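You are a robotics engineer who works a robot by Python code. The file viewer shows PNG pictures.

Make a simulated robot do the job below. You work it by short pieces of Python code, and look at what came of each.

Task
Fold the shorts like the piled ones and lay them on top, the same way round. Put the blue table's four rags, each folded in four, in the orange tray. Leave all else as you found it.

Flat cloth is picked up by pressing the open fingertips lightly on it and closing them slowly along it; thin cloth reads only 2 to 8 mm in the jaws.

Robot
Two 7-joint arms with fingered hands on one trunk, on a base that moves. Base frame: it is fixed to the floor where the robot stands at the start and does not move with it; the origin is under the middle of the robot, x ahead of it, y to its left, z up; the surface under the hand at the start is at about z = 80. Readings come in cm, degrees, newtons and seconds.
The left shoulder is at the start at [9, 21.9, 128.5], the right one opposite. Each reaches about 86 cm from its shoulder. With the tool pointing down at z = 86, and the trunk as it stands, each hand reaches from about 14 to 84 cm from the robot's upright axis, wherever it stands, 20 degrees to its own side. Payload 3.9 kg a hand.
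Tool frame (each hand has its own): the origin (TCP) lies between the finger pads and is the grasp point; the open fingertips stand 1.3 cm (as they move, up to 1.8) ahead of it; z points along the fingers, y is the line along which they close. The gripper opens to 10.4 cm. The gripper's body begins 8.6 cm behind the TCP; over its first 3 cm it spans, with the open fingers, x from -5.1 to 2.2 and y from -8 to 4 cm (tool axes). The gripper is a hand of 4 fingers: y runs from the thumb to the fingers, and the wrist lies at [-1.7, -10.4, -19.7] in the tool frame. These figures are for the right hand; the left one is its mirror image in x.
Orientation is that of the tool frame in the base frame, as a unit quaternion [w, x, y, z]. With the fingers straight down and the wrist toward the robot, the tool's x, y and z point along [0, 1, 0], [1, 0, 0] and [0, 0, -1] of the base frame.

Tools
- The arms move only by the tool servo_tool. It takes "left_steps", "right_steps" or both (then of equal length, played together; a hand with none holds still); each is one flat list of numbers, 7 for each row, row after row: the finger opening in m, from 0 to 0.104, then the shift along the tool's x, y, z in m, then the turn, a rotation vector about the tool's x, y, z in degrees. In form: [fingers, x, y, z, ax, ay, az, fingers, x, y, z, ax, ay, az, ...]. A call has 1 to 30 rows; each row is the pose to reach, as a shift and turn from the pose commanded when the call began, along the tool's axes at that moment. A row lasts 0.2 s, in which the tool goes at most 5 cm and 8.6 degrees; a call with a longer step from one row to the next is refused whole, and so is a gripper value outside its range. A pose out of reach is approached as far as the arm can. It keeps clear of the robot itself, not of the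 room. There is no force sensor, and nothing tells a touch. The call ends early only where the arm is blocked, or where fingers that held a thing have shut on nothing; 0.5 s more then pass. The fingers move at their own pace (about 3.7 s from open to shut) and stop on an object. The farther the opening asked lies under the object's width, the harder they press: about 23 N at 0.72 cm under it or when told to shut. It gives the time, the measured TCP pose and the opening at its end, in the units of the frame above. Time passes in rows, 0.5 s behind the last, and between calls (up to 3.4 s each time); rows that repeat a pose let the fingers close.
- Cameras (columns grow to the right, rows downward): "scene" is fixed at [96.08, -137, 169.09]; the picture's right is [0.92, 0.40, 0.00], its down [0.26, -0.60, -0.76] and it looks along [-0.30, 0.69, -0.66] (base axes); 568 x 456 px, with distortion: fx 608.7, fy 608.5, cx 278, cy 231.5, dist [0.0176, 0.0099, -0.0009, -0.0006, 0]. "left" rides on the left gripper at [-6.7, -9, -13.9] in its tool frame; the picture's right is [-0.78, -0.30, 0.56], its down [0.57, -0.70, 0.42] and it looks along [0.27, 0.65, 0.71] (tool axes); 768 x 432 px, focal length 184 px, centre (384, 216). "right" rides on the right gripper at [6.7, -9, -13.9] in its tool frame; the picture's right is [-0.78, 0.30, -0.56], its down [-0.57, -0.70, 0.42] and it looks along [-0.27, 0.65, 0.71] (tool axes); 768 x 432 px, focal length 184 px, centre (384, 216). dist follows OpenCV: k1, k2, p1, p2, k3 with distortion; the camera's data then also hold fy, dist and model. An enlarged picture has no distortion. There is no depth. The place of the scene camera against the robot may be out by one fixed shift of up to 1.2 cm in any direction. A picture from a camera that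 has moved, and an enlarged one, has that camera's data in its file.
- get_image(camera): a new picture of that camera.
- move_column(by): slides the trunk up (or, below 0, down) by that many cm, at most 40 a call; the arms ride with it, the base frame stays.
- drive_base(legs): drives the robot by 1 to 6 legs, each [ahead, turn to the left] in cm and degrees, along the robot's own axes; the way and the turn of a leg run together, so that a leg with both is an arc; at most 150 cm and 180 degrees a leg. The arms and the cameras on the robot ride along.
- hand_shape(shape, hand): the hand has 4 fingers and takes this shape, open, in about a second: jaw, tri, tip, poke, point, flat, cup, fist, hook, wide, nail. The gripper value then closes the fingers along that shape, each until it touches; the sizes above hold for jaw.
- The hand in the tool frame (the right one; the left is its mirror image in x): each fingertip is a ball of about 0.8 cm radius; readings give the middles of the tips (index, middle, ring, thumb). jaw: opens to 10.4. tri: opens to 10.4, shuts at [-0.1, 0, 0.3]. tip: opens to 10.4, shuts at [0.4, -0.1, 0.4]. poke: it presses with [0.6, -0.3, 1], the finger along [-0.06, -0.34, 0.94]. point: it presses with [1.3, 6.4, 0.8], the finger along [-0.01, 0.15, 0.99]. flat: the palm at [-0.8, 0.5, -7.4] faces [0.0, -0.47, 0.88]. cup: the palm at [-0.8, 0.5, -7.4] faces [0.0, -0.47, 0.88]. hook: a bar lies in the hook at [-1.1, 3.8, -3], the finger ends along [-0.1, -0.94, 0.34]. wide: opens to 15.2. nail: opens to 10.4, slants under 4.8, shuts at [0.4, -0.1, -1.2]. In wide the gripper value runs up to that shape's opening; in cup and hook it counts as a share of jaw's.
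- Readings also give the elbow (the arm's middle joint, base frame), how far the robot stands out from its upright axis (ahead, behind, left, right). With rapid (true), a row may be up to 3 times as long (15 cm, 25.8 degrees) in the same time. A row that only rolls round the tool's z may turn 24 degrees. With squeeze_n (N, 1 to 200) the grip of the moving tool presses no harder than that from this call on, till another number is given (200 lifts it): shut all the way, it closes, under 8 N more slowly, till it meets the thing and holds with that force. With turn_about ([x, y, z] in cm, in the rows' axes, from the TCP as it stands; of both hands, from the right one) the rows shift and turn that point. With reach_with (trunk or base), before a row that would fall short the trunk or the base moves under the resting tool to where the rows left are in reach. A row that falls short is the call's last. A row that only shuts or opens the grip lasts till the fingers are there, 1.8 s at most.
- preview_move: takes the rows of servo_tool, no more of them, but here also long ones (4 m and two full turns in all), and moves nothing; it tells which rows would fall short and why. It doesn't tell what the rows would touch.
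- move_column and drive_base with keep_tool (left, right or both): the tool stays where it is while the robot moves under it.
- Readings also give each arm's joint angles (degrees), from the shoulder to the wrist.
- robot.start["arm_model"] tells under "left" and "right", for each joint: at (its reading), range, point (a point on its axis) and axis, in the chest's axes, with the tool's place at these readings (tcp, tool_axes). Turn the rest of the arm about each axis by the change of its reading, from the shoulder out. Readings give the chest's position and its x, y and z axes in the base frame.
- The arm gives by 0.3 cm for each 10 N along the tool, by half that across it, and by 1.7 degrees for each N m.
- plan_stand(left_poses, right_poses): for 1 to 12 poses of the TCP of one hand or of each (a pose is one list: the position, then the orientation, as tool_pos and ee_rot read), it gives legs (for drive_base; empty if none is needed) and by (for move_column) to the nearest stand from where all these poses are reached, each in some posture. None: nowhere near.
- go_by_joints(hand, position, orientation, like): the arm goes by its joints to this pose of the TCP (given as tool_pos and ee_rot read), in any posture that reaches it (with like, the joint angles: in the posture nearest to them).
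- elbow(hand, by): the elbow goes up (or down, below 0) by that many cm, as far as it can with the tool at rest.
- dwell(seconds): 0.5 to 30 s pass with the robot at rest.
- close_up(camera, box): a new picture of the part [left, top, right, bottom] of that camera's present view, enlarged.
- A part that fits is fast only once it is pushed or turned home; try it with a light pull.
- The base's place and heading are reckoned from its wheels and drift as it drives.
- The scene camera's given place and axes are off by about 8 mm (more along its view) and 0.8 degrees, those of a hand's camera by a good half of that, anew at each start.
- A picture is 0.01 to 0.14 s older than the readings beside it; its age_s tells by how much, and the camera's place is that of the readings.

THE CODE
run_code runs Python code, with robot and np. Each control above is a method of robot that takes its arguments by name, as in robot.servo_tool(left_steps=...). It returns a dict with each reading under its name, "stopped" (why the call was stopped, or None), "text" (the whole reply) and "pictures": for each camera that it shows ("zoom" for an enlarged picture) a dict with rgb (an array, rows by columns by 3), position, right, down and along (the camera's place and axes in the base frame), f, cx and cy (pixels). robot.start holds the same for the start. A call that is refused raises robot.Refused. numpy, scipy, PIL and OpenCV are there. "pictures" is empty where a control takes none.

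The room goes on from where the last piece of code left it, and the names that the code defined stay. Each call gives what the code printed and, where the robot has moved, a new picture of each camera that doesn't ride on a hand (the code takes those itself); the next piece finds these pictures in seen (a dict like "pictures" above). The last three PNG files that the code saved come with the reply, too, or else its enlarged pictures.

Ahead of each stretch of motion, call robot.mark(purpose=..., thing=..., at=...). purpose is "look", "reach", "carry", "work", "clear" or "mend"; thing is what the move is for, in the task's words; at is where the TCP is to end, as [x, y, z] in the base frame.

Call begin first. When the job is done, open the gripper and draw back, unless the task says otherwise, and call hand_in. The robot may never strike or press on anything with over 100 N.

Request:
begin()

```text
The code runs in /workdir/runs/start0.
clock: 0.0
left_tool_pos: [60.98, 0.48, 103.74]
left_ee_rot: [-0.002, 0.705, 0.71, 0.0]
left_finger_gap: 10.36
left_shape: jaw
left_fingertips: [[-1.26, 5.99, 0.28], [1.14, 6.01, 0.36], [3.54, 5.98, 0.03], [0.03, -6.0, 0.06]]
left_joint angles: [74.8, 42.1, -65.5, 89.3, -128.9, 75.3, -115.3]
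left_elbow: [35.71, 32.89, 125.71]
right_tool_pos: [39.01, -32.14, 103.47]
right_ee_rot: [-0.003, 0.708, 0.706, -0.001]
right_finger_gap: 10.36
right_shape: jaw
right_fingertips: [[1.25, 5.89, 0.29], [-1.11, 6.03, 0.35], [-3.53, 5.88, -0.01], [0.04, -5.92, 0.12]]
right_joint angles: [4.7, 146.7, -46.0, 144.1, -17.5, -10.1, 144.3]
right_elbow: [7.91, -39.97, 150.21]
trunk travel left (down, up): [-72.4, 21.6]
robot x, y, heading: [0.13, -0.01, -0.1]
stands out: [69.0, 24.0, 40.0, 48.0]
chest position: [0.02, -0.01, 127.07]
chest axes: [[1.0, 0.0, -0.0002], [0.0, 1.0, 0.0001], [0.0002, -0.0001, 1.0]]
at 0 s; pictures: scene
```

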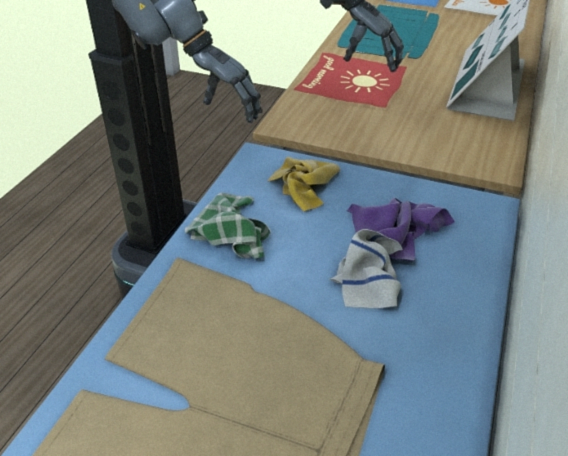

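```python
import numpy as np, json
from PIL import Image
print(robot.start.keys())
print(robot.start['text'] if 'text' in robot.start else '')
print(json.dumps(robot.start['arm_model'],default=str))
for c in ['left','right']:
    r=robot.get_image(camera=c)
    p=r['pictures'][c]
    print({k:v for k,v in p.items() if k!='rgb'})
    Image.fromarray(p['rgb']).resize((1536,864),Image.LANCZOS).save(f'{c}.png')
p=robot.start['pictures']['scene']
print({k:v for k,v in p.items() if k!='rgb'})
Image.fromarray(p['rgb']).resize((1136,912),Image.LANCZOS).save('scene.png')
```

```text
dict_keys(['stopped', 'text', 'clock', 'left_tool_pos', 'left_ee_rot', 'left_finger_gap', 'left_shape', 'left_fingertips', 'left_joint angles', 'left_elbow', 'right_tool_pos', 'right_ee_rot', 'right_finger_gap', 'right_shape', 'right_fingertips', 'right_joint angles', 'right_elbow', 'trunk travel left (down, up)', 'robot x, y, heading', 'stands out', 'chest position', 'chest axes', 'pictures', 'arm_model'])
clock: 0.0
left_tool_pos: [60.98, 0.48, 103.74]
left_ee_rot: [-0.002, 0.705, 0.71, 0.0]
left_finger_gap: 10.36
left_shape: jaw
left_fingertips: [[-1.26, 5.99, 0.28], [1.14, 6.01, 0.36], [3.54, 5.98, 0.03], [0.03, -6.0, 0.06]]
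left_joint angles: [74.8, 42.1, -65.5, 89.3, -128.9, 75.3, -115.3]
left_elbow: [35.71, 32.89, 125.71]
right_tool_pos: [39.01, -32.14, 103.47]
right_ee_rot: [-0.003, 0.708, 0.706, -0.001]
right_finger_gap: 10.36
right_shape: jaw
right_fingertips: [[1.25, 5.89, 0.29], [-1.11, 6.03, 0.35], [-3.53, 5.88, -0.01], [0.04, -5.92, 0.12]]
right_joint angles: [4.7, 146.7, -46.0, 144.1, -17.5, -10.1, 144.3]
right_elbow: [7.91, -39.97, 150.21]
trunk travel left (down, up): [-72.4, 21.6]
robot x, y, heading: [0.13, -0.01, -0.1]
stands out: [69.0, 24.0, 40.0, 48.0]
chest position: [0.02, -0.01, 127.07]
chest axes: [[1.0, 0.0, -0.0002], [0.0, 1.0, 0.0001], [0.0002, -0.0001, 1.0]]
{"left": {"at": [74.79, 42.1, -65.47, 89.29, -128.93, 75.27, -115.26], "range": [[-66.0, 170.0], [-23.0, 147.0], [-147.0, 147.0], [2.0, 144.0], [-164.0, 164.0], [-115.0, 115.0], [-172.0, 172.0]], "point": [[6.98, 15.37, 0.01], [8.96, 21.87, 1.45], [16.55, 25.97, 0.56], [35.7, 32.93, -1.39], [43.62, 24.87, -1.25], [50.54, 2.03, -3.63], [53.84, 2.07, -8.03]], "axis": [[0.0, -0.9554, -0.2954], [0.2623, -0.2851, 0.9219], [-0.8752, -0.4727, 0.1028], [-0.0699, -0.0868, -0.9938], [-0.4895, 0.871, -0.0416], [0.7201, 0.4307, 0.5441], [-0.6001, -0.0071, 0.7999]], "slides": [false, false, false, false, false, false, false], "tcp": [60.95, 0.49, -23.31], "tool_axes": [[-0.0078, 1.0, 0.003], [1.0, 0.0078, -0.0021], [-0.0021, 0.003, -1.0]]}, "right": {"at": [4.68, 146.65, -45.99, 144.05, -17.51, -10.07, 144.27], "range": [[-66.0, 170.0], [-23.0, 147.0], [-147.0, 147.0], [2.0, 144.0], [-164.0, 164.0], [-115.0, 115.0], [-172.0, 172.0]], "point": [[6.98, -15.34, 0.01], [7.15, -22.29, 0.02], [6.7, -27.06, 7.25], [7.84, -39.94, 23.1], [14.71, -41.19, 14.21], [28.63, -33.83, -3.87], [31.92, -33.82, -8.28]], "axis": [[0.0, -0.9553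, 0.2956], [-0.9967, -0.0241, -0.0781], [-0.052, -0.5502, 0.8334], [0.673, 0.5972, 0.4363], [0.4752, 0.1029, -0.8738], [0.4714, 0.8088, 0.3516], [0.5978, 0.0001, -0.8016]], "slides": [false, false, false, false, false, false, false], "tcp": [38.98, -32.13, -23.58], "tool_axes": [[0.0039, 1.0, 0.003], [1.0, -0.0039, -0.005], [-0.005, 0.0031, -1.0]]}}
{'position': array([ 52.1 ,  -6.47, 117.69]), 'right': array([-0.2915, -0.776 , -0.5594]), 'down': array([-0.707 ,  0.5686, -0.4205]), 'along': array([ 0.6443,  0.2728, -0.7144]), 'f': 184.5, 'cx': 384.0, 'cy': 216.0, 'age_s': 0.023}
{'position': array([ 30.14, -25.47, 117.49]), 'right': array([ 0.2963, -0.7792,  0.5523]), 'down': array([-0.7057, -0.5683, -0.4231]), 'along': array([ 0.6435, -0.2644, -0.7183]), 'f': 184.5, 'cx': 384.0, 'cy': 216.0, 'age_s': 0.044}
{'position': array([  96.08, -137.  ,  169.09]), 'right': array([0.9182, 0.396 , 0.    ]), 'down': array([ 0.2596, -0.602 , -0.7551]), 'along': array([-0.299 ,  0.6934, -0.6556]), 'f': 608.7, 'cx': 278.0, 'cy': 231.5, 'fy': 608.5, 'dist': array([ 0.0176,  0.0099, -0.0009, -0.0006,  0.    ]), 'model': 'radial', 'age_s': 0.038}
at 0 s; pictures: left.png, right.png, scene.png
```

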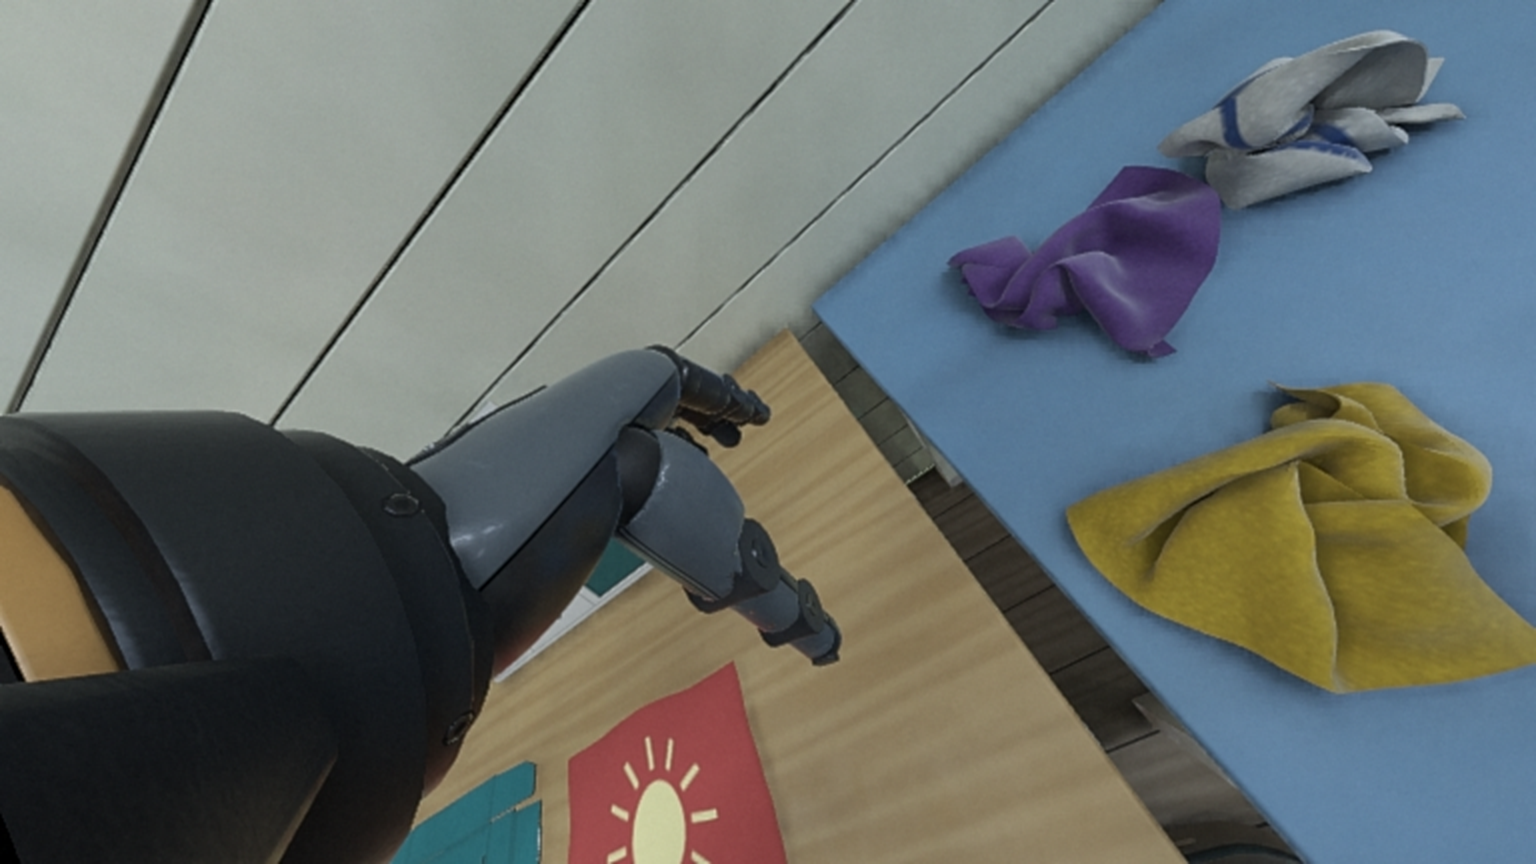

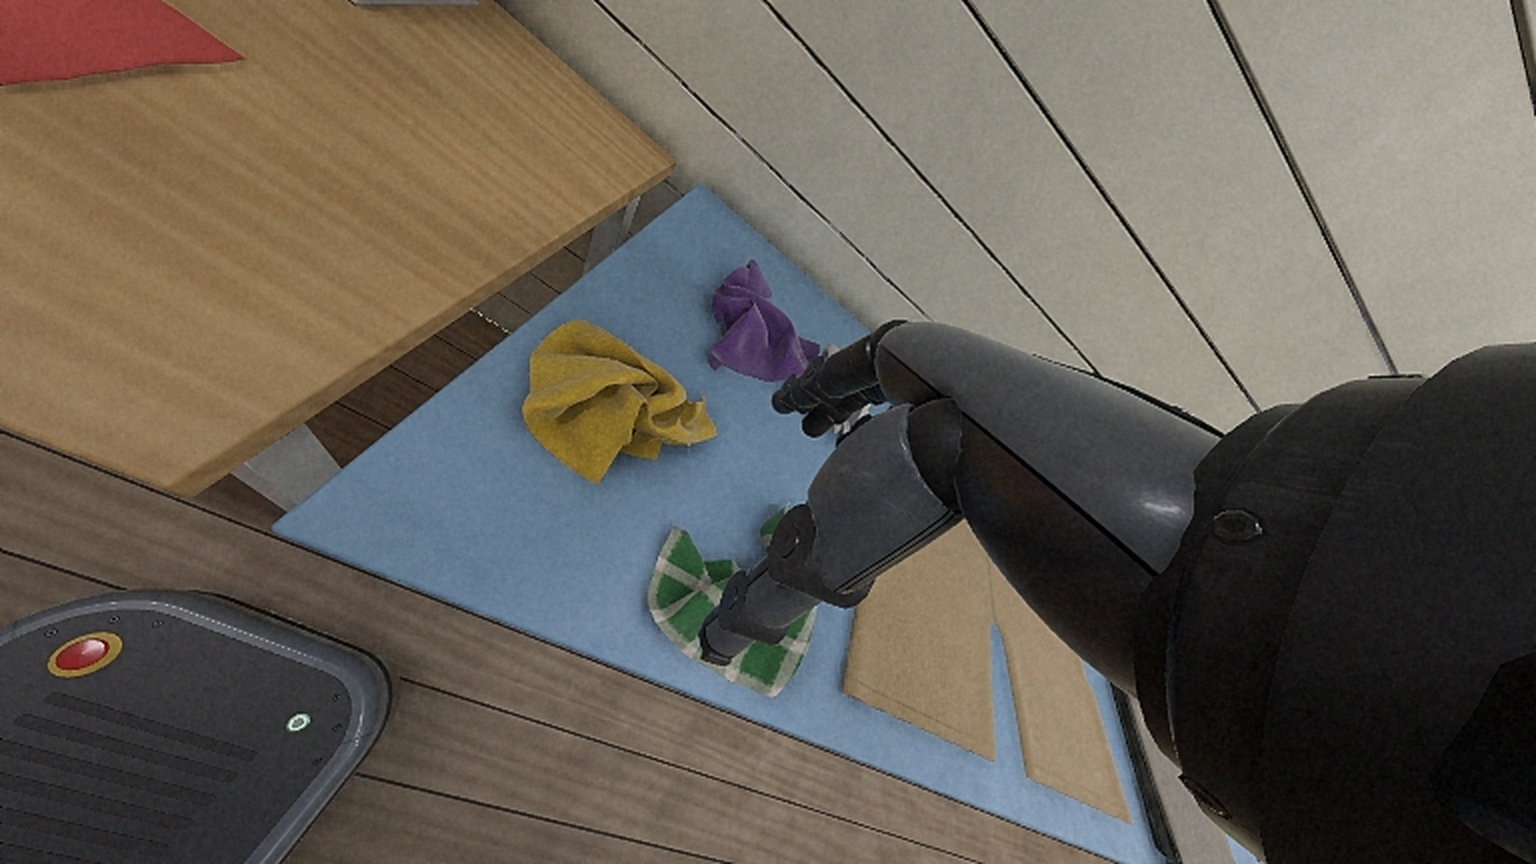

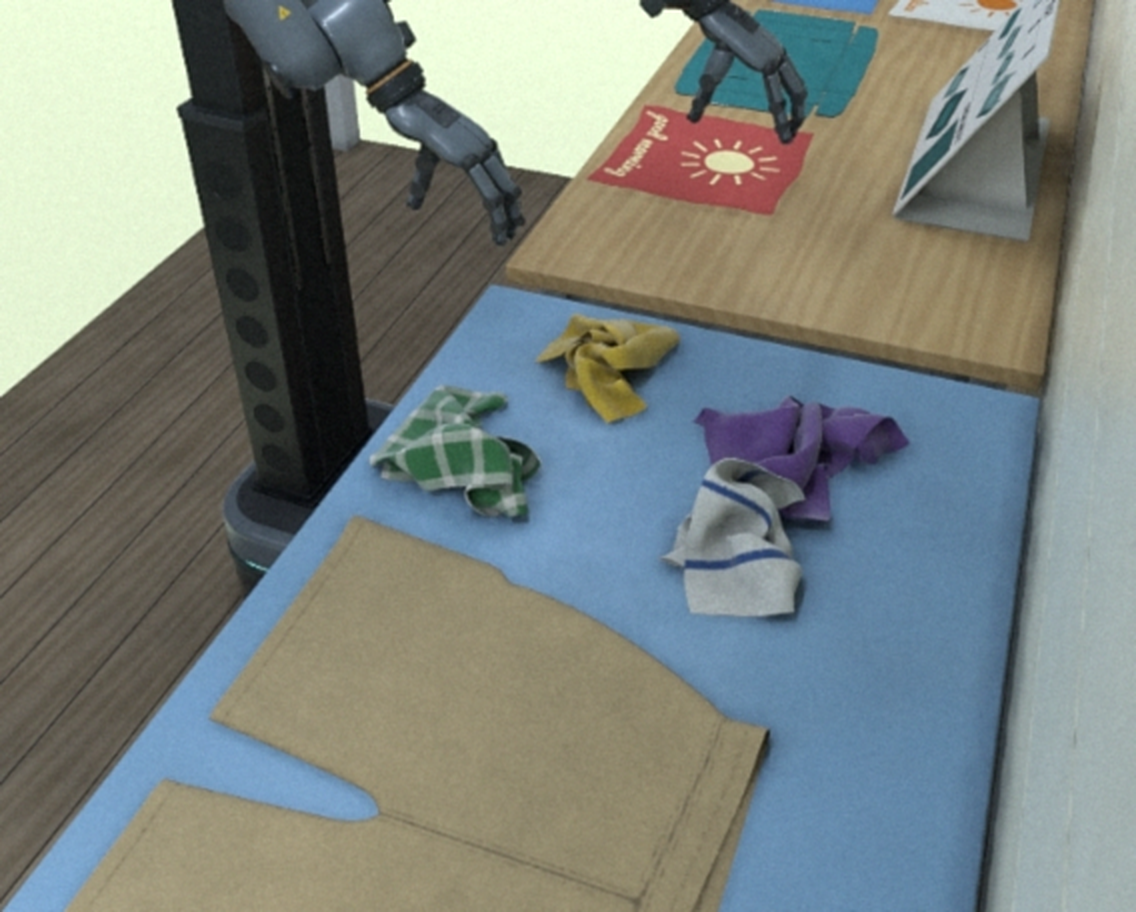

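```python
import cv2
from scipy.spatial.transform import Rotation as Rot, Slerp
def ray(p,u,v):
    if 'dist' in p and p.get('dist') is not None and np.any(p['dist']):
        K=np.array([[p['f'],0,p['cx']],[0,p.get('fy',p['f']),p['cy']],[0,0,1.]])
        x,y=cv2.undistortPoints(np.array([[[u,v]]],float),K,np.array(p['dist'],float))[0,0]
    else:
        x=(u-p['cx'])/p['f'];y=(v-p['cy'])/p.get('fy',p['f'])
    d=x*np.array(p['right'])+y*np.array(p['down'])+np.array(p['along'])
    return np.array(p['position'],float),d/np.linalg.norm(d)
def onz(p,u,v,z):
    o,d=ray(p,u,v); return o+d*(z-o[2])/d[2]
def proj(p,P):
    P=np.asarray(P,float); q=P-np.array(p['position'])
    zc=q@np.array(p['along']); x=q@np.array(p['right'])/zc; y=q@np.array(p['down'])/zc
    if 'dist' in p and p.get('dist') is not None:
        k1,k2,p1,p2,k3=p['dist']; r2=x*x+y*y; rad=1+k1*r2+k2*r2**2+k3*r2**3
        x,y=x*rad+2*p1*x*y+p2*(r2+2*x*x), y*rad+p1*(r2+2*y*y)+2*p2*x*y
    u=p['cx']+p['f']*x; v=p['cy']+p.get('fy',p['f'])*y
    u=np.where(zc>0,u,-1e4); v=np.where(zc>0,v,-1e4)
    return np.stack([u,v],-1)
def tri(obs):
    A=np.zeros((3,3));b=np.zeros(3);R=[]
    for p,u,v in obs:
        o,d=ray(p,u,v);M=np.eye(3)-np.outer(d,d);A+=M;b+=M@o;R.append((M,o))
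    X=np.linalg.solve(A,b)
    return X,[float(np.linalg.norm(M@(X-o))) for M,o in R]
def ortho(p,z,xr,yr,s=10,grid=10,name=None):
    # image: up=+x, right=-y
    xs=np.arange(xr[1],xr[0],-1/s); ys=np.arange(yr[1],yr[0],-1/s)
    X,Y=np.meshgrid(xs,ys,indexing='ij')
    uv=proj(p,np.stack([X,Y,np.full_like(X,z)],-1)).astype(np.float32)
    im=cv2.remap(np.ascontiguousarray(p['rgb']),uv[...,0],uv[...,1],cv2.INTER_CUBIC)
    if grid:
        ov=im.copy()
        for x in np.arange(np.ceil(xr[0]/grid)*grid,xr[1]+.01,grid):
            r=int(round((xr[1]-x)*s)); cv2.line(ov,(0,r),(im.shape[1],r),(255,255,255),1)
        for y in np.arange(np.ceil(yr[0]/grid)*grid,yr[1]+.01,grid):
            c=int(round((yr[1]-y)*s)); cv2.line(ov,(c,0),(c,im.shape[0]),(255,255,255),1)
        im=cv2.addWeighted(ov,0.35,im,0.65,0)
        for x in np.arange(np.ceil(xr[0]/grid)*grid,xr[1]+.01,grid):
            r=int(round((xr[1]-x)*s)); cv2.putText(im,f'{x:.0f}',(2,r-2),0,0.45,(255,0,0),1)
        for y in np.arange(np.ceil(yr[0]/grid)*grid,yr[1]+.01,grid):
            c=int(round((yr[1]-y)*s)); cv2.putText(im,f'{y:.0f}',(c+2,12),0,0.45,(255,0,0),1)
    if name: Image.fromarray(im).save(name)
    return im
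def snap(c,name=None,sc=2):
    p=robot.get_image(camera=c)['pictures'][c]
    if name: Image.fromarray(p['rgb']).resize((p['rgb'].shape[1]*sc,p['rgb'].shape[0]*sc),Image.LANCZOS).save(name)
    return p
def zoom(c,box,name=None):
    p=robot.close_up(camera=c,box=[int(b) for b in box])['pictures']['zoom']
    if name: Image.fromarray(p['rgb']).save(name)
    return p
S0=snap('scene');L0=snap('left');R0=snap('right')
print('blue near-left corner',tri([(S0,494/2,286/2),(R0,272/2,527/2)]))
print('blue far-left corner',tri([(S0,1039/2,398/2),(R0,699/2,186/2),(L0,812/2,305/2)]))
print('wood near corner',tri([(S0,507/2,267/2),(R0,178/2,487/2)]))
print('wood far corner',tri([(S0,1044/2,375/2),(R0,675/2,163/2),(L0,789/2,328/2)]))
print('shorts leg',tri([(S0,211/2,718/2),(R0,995/2,763/2)]),tri([(S0,164/2,781/2),(R0,1027/2,775/2)]),tri([(S0,357/2,517/2),(R0,843/2,691/2)]))
z=zoom('scene',[330,0,568,130],'z1.png'); print(z['rgb'].shape)
z=zoom('right',[480,280,700,432],'z2.png')
```

```text
blue near-left corner (array([31.73140855, -9.25456157, 77.44943571]), [0.03764833586557651, 0.03764833586558262])
blue far-left corner (array([103.64850301,  -7.51990357,  79.3797793 ]), [0.5423752806079729, 0.601796615407186, 0.17079431586965593])
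wood near corner (array([31.52096537, -4.17399065, 77.64051286]), [0.22277994606938398, 0.22277994606939072])
wood far corner (array([103.54679135,  -2.22914726,  79.24865423]), [0.5770080908647405, 0.985139187943004, 0.4858106087026824])
shorts leg (array([ 40.15629745, -87.13202287,  79.87852636]), [0.5780388546712779, 0.5780388546712679]) (array([ 40.61372536, -94.29291415,  80.03632472]), [0.4701678473271073, 0.47016784732712036]) (array([ 39.13057619, -59.30742005,  80.03155272]), [0.4115384421456098, 0.411538442145598])
(453, 568, 3)
at 0 s; pictures: z1.png, z2.png
```

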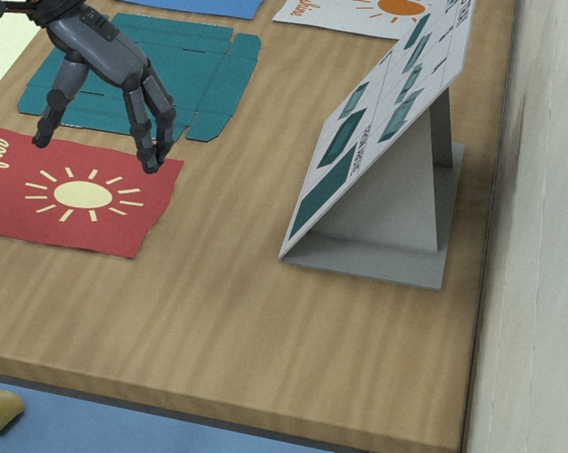

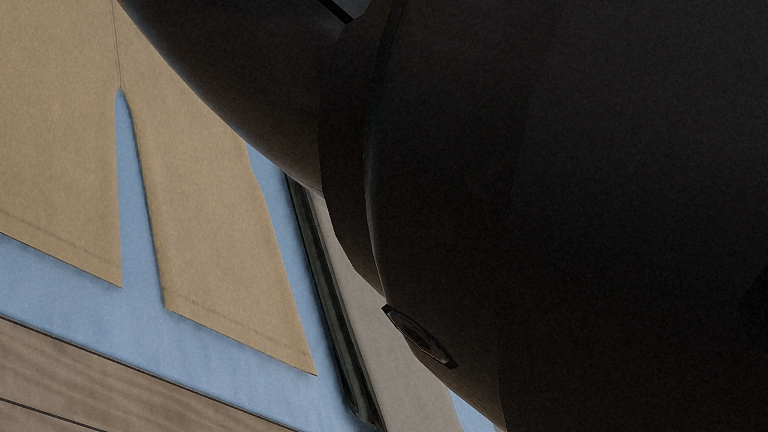

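```python
ortho(S0,79.5,(20,115),(-135,10),s=8,name='o1.png')
ortho(R0,79.5,(10,115),(-220,20),s=5,name='o2.png')
z=zoom('left',[660,0,768,100],'z2.png')
```

```text
at 0 s; pictures: o1.png, o2.png, z2.png
```

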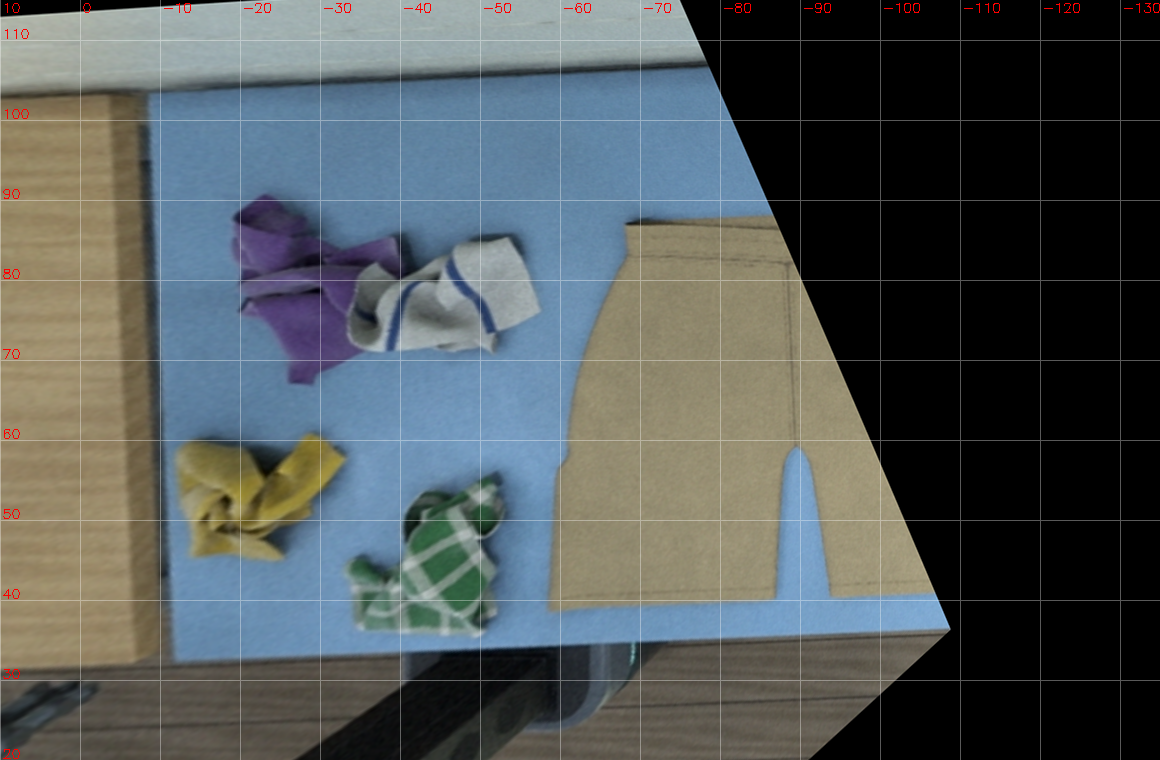

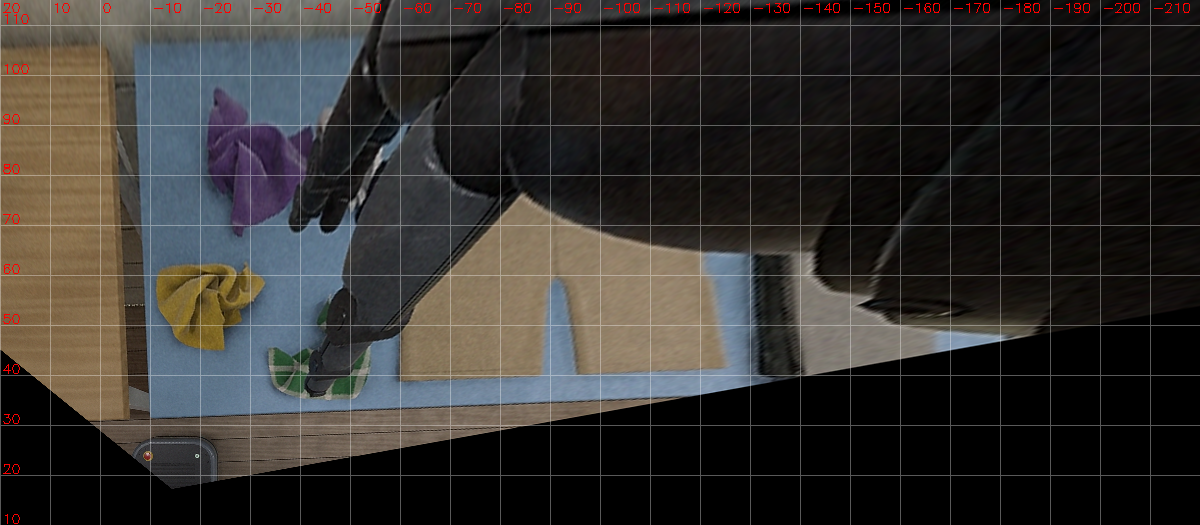

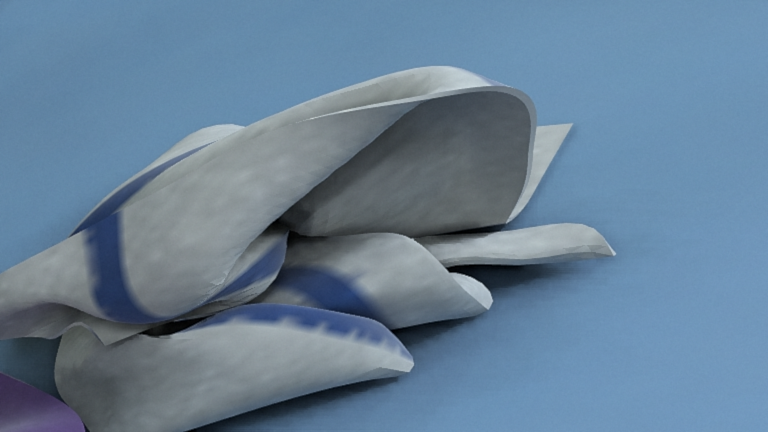

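```python
robot.mark(purpose='reach',thing='shorts',at=[3,-61,104])
r=robot.drive_base(legs=[[0,-88]])
print(r['text'])
L1=snap('left','left.png');R1=snap('right','right.png')
```

```text
clock: 4.1
left_tool_pos: [0.92, -60.96, 103.8]
left_ee_rot: [-0.001, 1.0, 0.008, 0.003]
left_finger_gap: 10.36
left_shape: jaw
left_fingertips: [[-1.26, 5.99, 0.28], [1.14, 6.01, 0.36], [3.54, 5.98, 0.03], [0.03, -6.0, 0.06]]
left_joint angles: [74.9, 42.1, -65.5, 89.3, -128.9, 75.3, -115.3]
left_elbow: [33.19, -35.49, 125.72]
right_tool_pos: [-31.85, -39.21, 103.4]
right_ee_rot: [-0.003, 1.0, 0.002, 0.003]
right_finger_gap: 10.36
right_shape: jaw
right_fingertips: [[1.25, 5.89, 0.29], [-1.11, 6.03, 0.35], [-3.48, 6.05, 0.05], [0.04, -5.92, 0.12]]
right_joint angles: [4.7, 146.6, -46.1, 144.1, -17.5, -10.1, 144.2]
right_elbow: [-39.88, -8.19, 150.1]
trunk travel left (down, up): [-72.4, 21.6]
robot x, y, heading: [0.07, 0.12, -89.3]
stands out: [69.0, 24.0, 40.0, 48.0]
chest position: [-0.04, 0.01, 127.07]
chest axes: [[0.0084, -1.0, 0.0001], [1.0, 0.0084, 0.0006], [-0.0006, 0.0001, 1.0]]
at 4 s; pictures: scene, left.png, right.png
```

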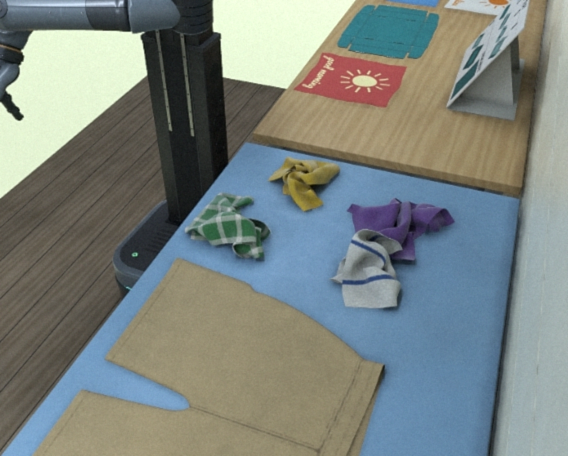

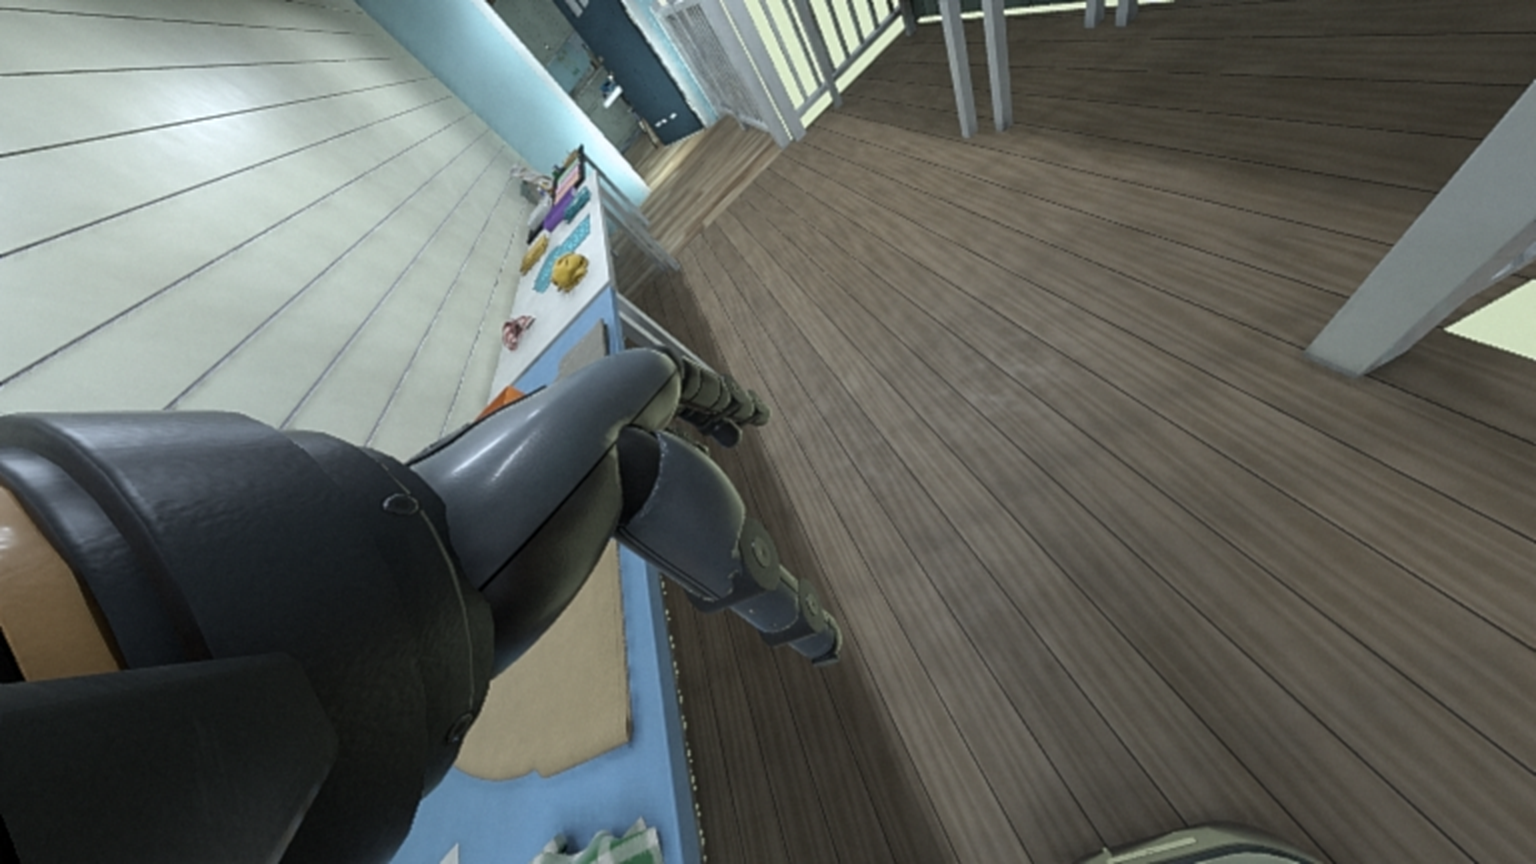

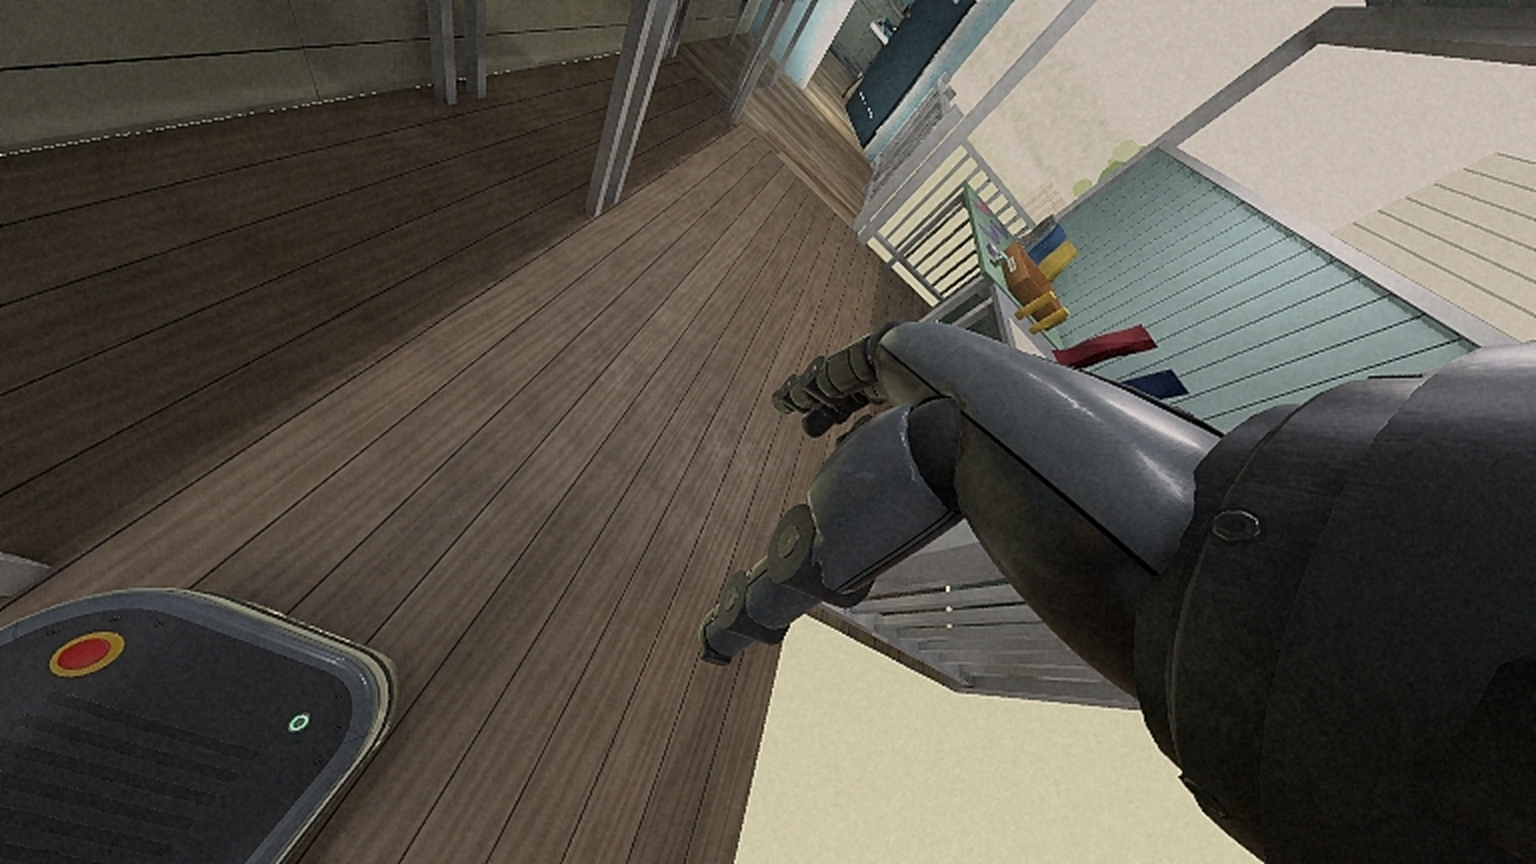

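```python
a=ortho(L1,0,(-200,120),(-330,30),s=2,grid=50)
b=ortho(R1,0,(-200,120),(-330,30),s=2,grid=50)
Image.fromarray(np.hstack([a,b])).save('o1.png')
ortho(L1,79.5,(10,120),(-330,-40),s=4,grid=20,name='o2.png')
z=zoom('left',[220,60,380,230],'z2.png')
print(onz(L1,1305/2,355/2,0),onz(L1,1360/2,377/2,0),onz(R1,595/2,217/2,0),onz(R1,790/2,625/2,0),onz(R1,735/2,860/2,0))
```

```text
[-85.35564379 -82.88034226   0.        ] [-86.06327247 -74.2805356    0.        ] [  45.31155309 -176.66409019    0.        ] [-103.64614925  -68.64514101    0.        ] [-105.06742354  -12.02647627    0.        ]
at 4 s; pictures: o1.png, o2.png, z2.png
```

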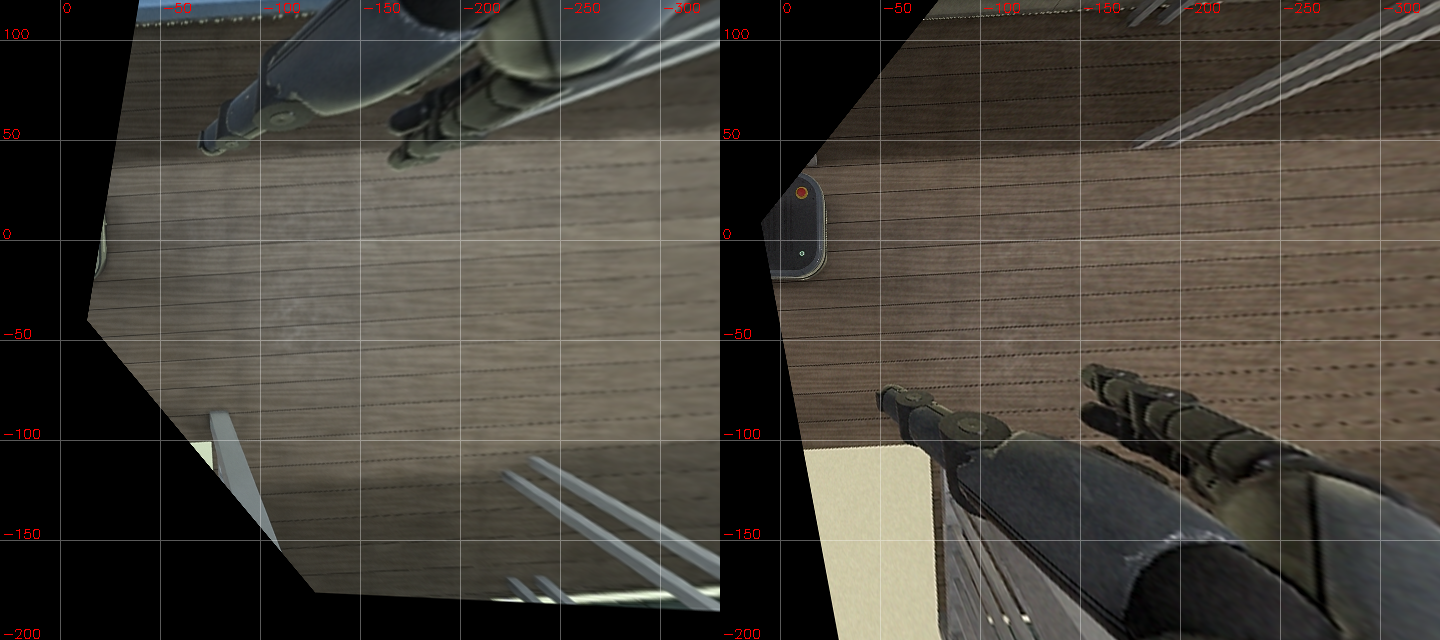

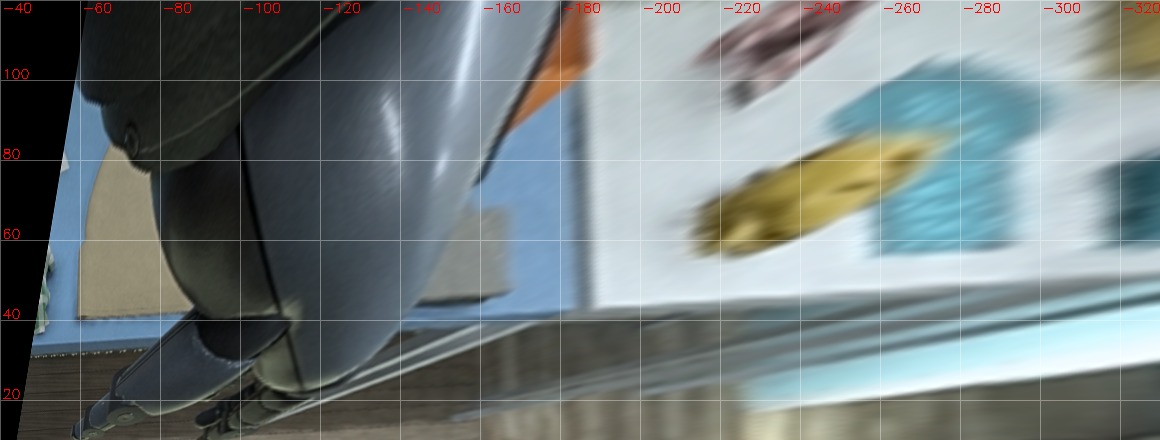

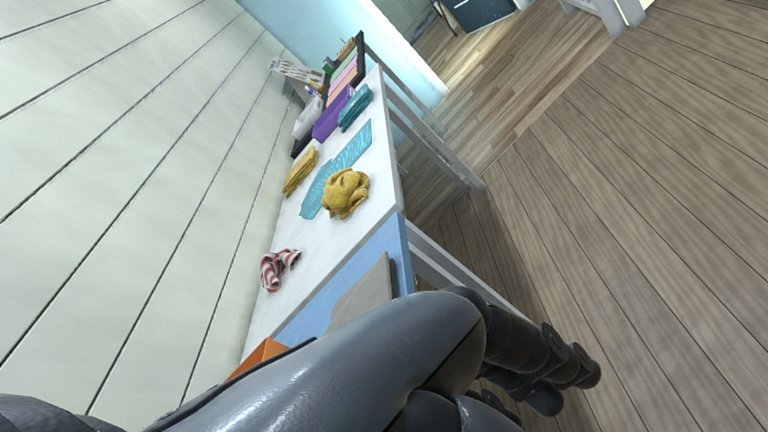

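```python
robot.mark(purpose='reach',thing='shorts',at=[50,-137,104])
r=robot.drive_base(legs=[[89,0],[8.5,50]])
print(r['text'])
L2=snap('left','left.png');R2=snap('right','right.png')
```

```text
clock: 10.9
left_tool_pos: [49.39, -131.33, 103.83]
left_ee_rot: [-0.002, 0.91, 0.415, 0.001]
left_finger_gap: 10.36
left_shape: jaw
left_fingertips: [[-1.26, 5.99, 0.28], [1.14, 6.01, 0.36], [3.54, 5.98, 0.03], [0.03, -6.0, 0.06]]
left_joint angles: [74.9, 42.1, -65.5, 89.3, -128.8, 75.3, -115.3]
left_elbow: [52.0, -90.3, 125.71]
right_tool_pos: [11.25, -141.19, 103.39]
right_ee_rot: [-0.003, 0.912, 0.409, 0.0]
right_finger_gap: 10.36
right_shape: jaw
right_fingertips: [[1.25, 5.89, 0.29], [-1.11, 6.03, 0.35], [-3.48, 6.05, 0.05], [0.04, -5.92, 0.12]]
right_joint angles: [4.8, 146.5, -46.2, 144.2, -17.5, -10.2, 144.0]
right_elbow: [-17.18, -126.51, 150.09]
trunk travel left (down, up): [-72.4, 21.6]
robot x, y, heading: [3.11, -91.04, -41.7]
stands out: [69.0, 24.0, 40.0, 48.0]
chest position: [3.37, -91.33, 127.07]
chest axes: [[0.7493, -0.6622, 0.0004], [0.6622, 0.7493, 0.0005], [-0.0006, -0.0001, 1.0]]
at 11 s; pictures: scene, left.png, right.png
```

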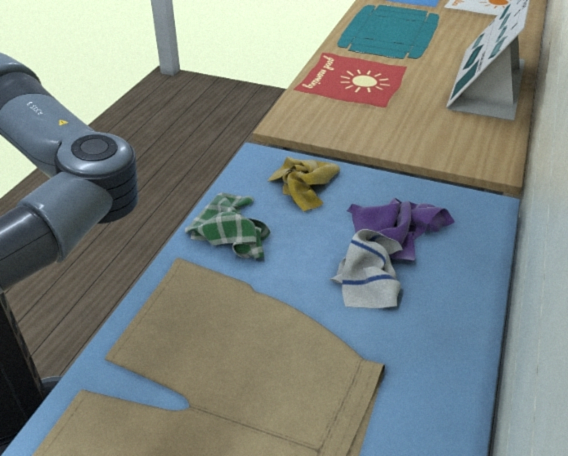

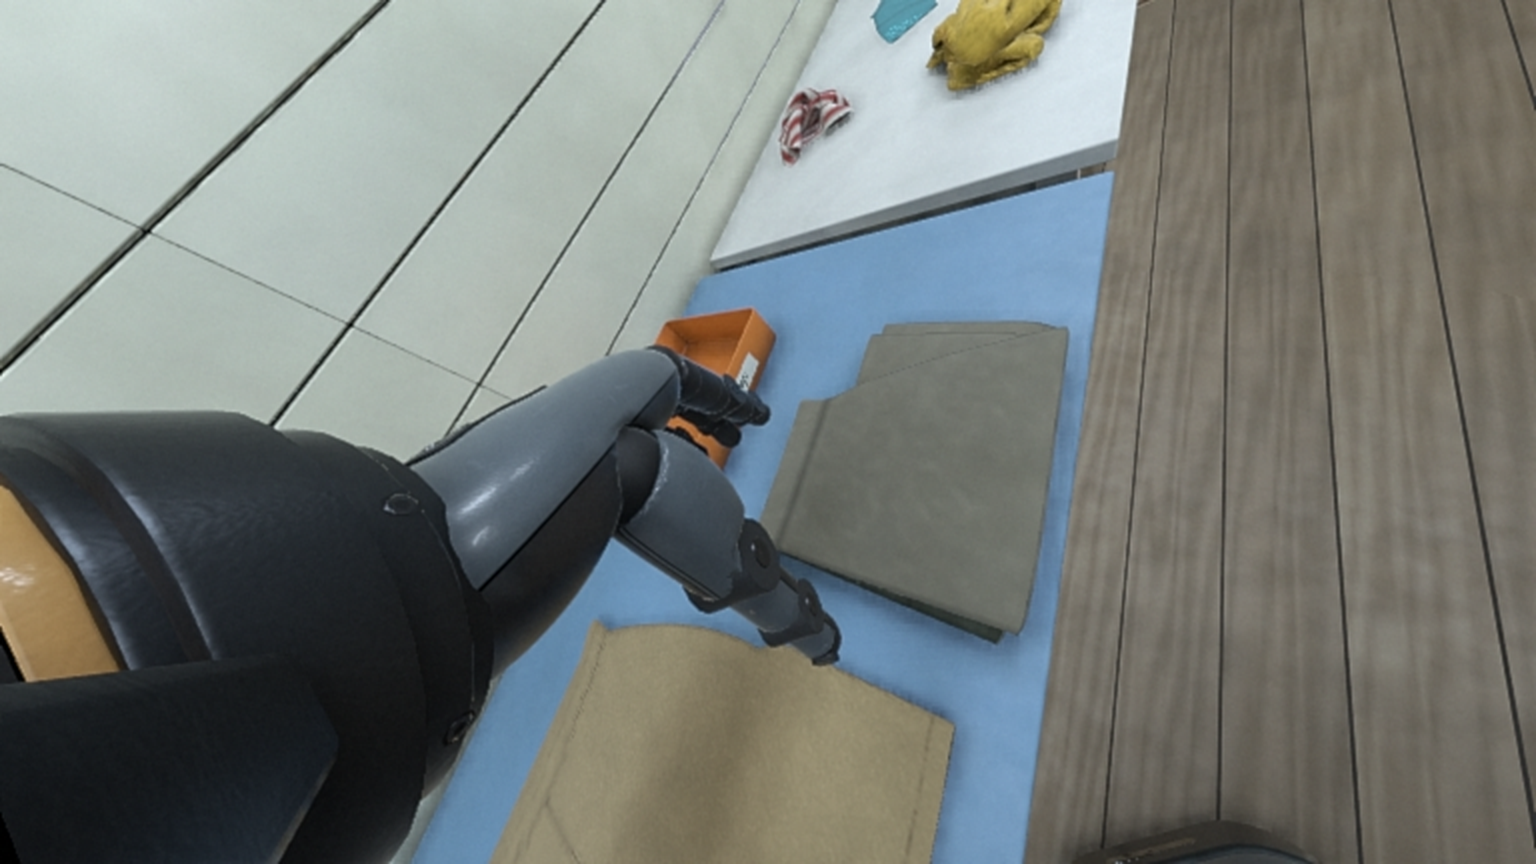

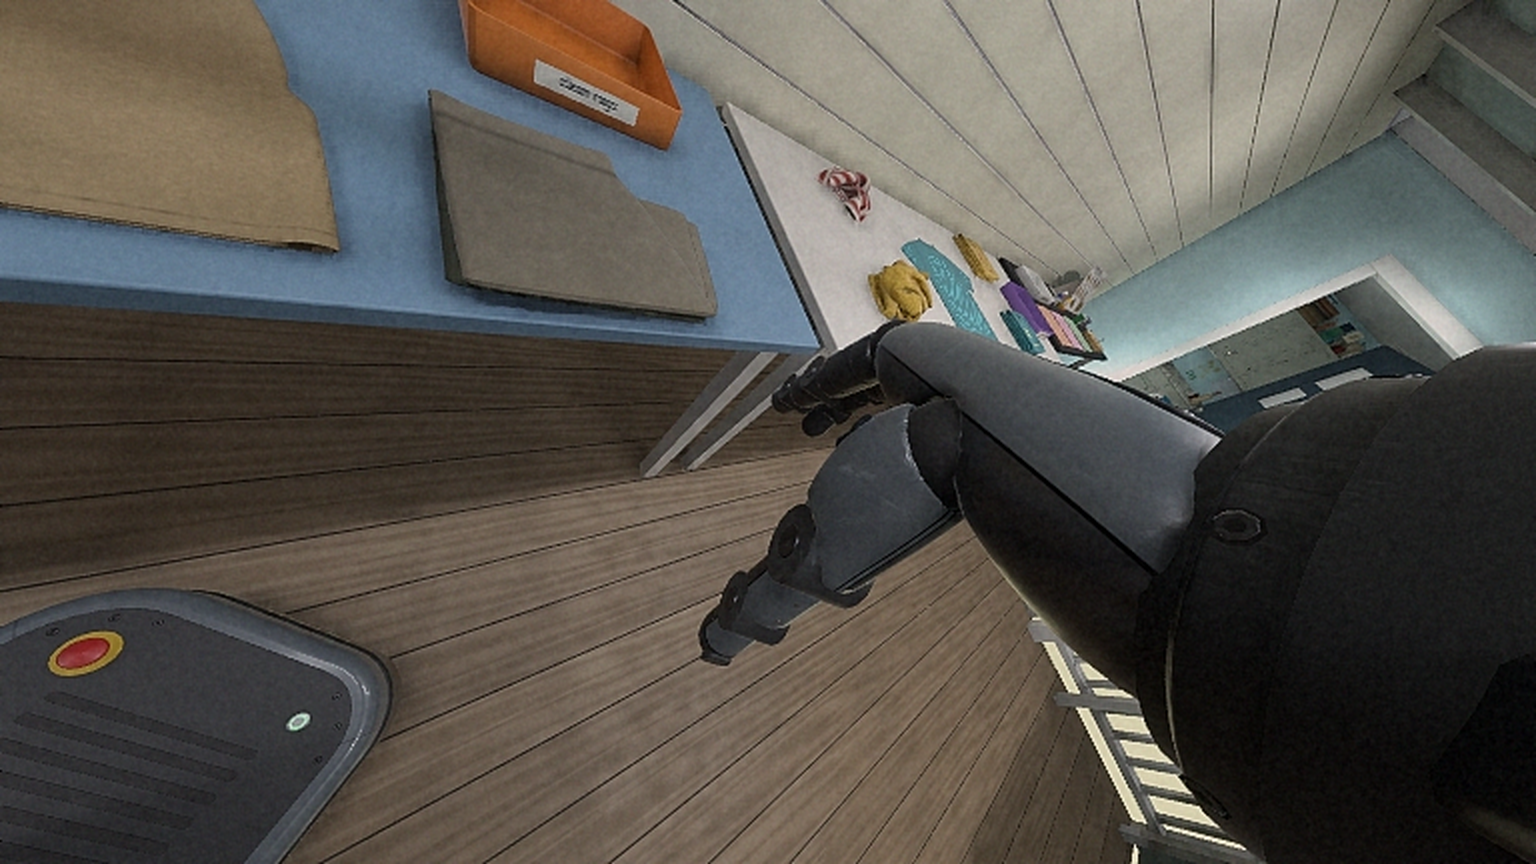

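```python
zl=zoom('left',[370,145,550,335],'z1.png')
zr=zoom('right',[200,35,370,170],'z2.png')
zr2=zoom('right',[220,0,350,80],'z3.png')
print(zl['rgb'].shape)
```

```text
(432, 768, 3)
at 11 s; pictures: z1.png, z2.png, z3.png
```

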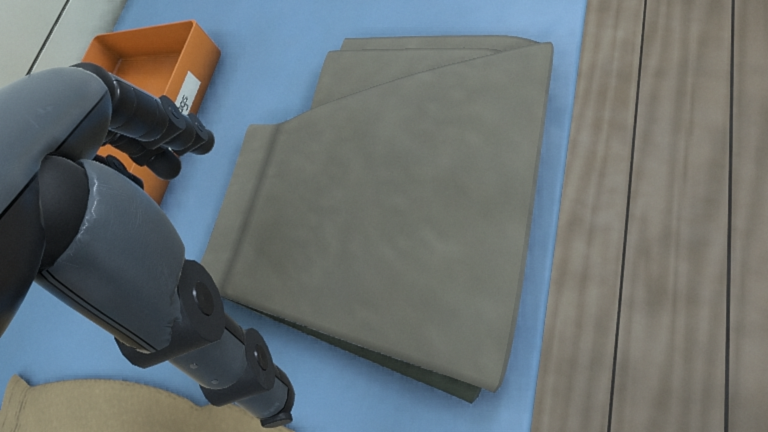

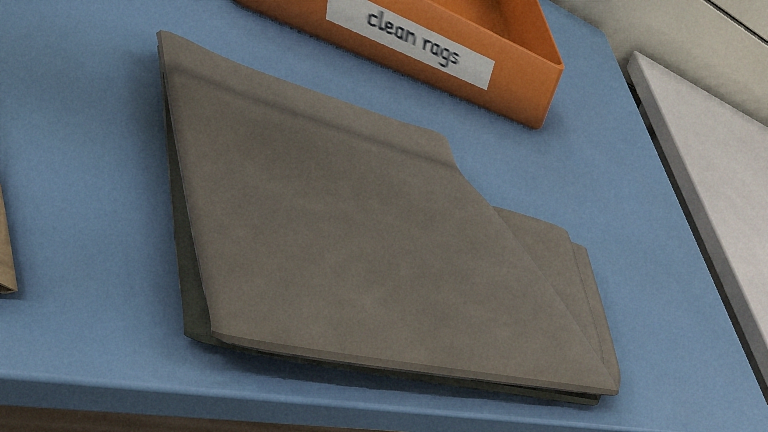

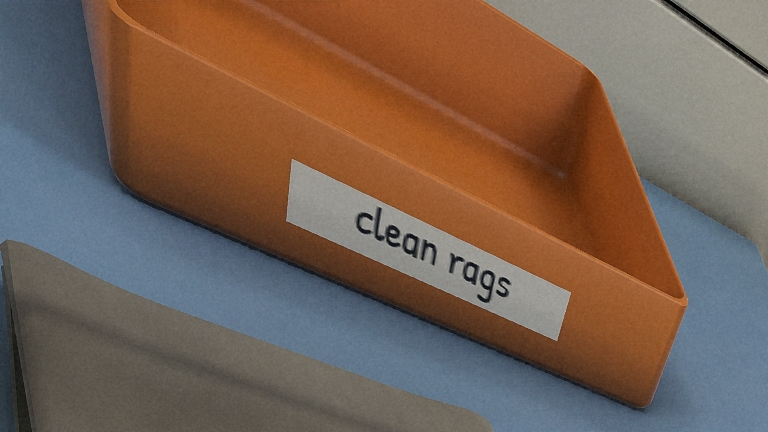

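```python
for n,a,b in [('pile far-left',(757,527),(430,90)),('pile near-left',(1017,633),(465,285)),('pile near-right',(1068,327),(717,315)),('waist right',(801,401),(608,156)),('hem right',(873,335),(682,210)),('table near-right',(1113,172),(822,347)),('table far-right',(700,279),(710,92)),('shorts hem right',(956,724),(341,251)),('tray rim near-right',(752,308),(683,113)),('tray bottom near-right',(776,337),(668,150)),('tray rim far-right',(665,322),(655,35))]:
    X,e=tri([(L2,a[0]/2,a[1]/2),(R2,b[0]/2,b[1]/2)]); print(n,X.round(1),np.round(e,2))
ortho(L2,81.5,(30,110),(-190,-90),s=10,name='o1.png')
ortho(zl,81.5,(35,80),(-170,-120),s=20,grid=5,name='o2.png')
ortho(R2,79.5,(30,110),(-190,-90),s=10,name='o3.png')
```

```text
pile far-left [  64.6 -129.1   84.7] [0.79 0.79]
pile near-left [  40.5 -130.5   82.7] [0.13 0.13]
pile near-right [  41.9 -157.5   83. ] [0.4 0.4]
waist right [  66.5 -146.4   84.1] [0.36 0.36]
hem right [  60.  -155.9   84.4] [0.35 0.35]
table near-right [  41.8 -181.5   79.4] [0.83 0.83]
table far-right [ 113.9 -177.2   80.1] [1.02 1.02]
shorts hem right [  42.8 -122.6   81.8] [0.28 0.28]
tray rim near-right [  79.4 -159.    87.9] [0.61 0.61]
tray bottom near-right [  78.4 -158.3   82. ] [0.76 0.76]
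tray rim far-right [ 105.5 -159.6   86.4] [1.1 1.1]
at 11 s; pictures: o1.png, o2.png, o3.png
```

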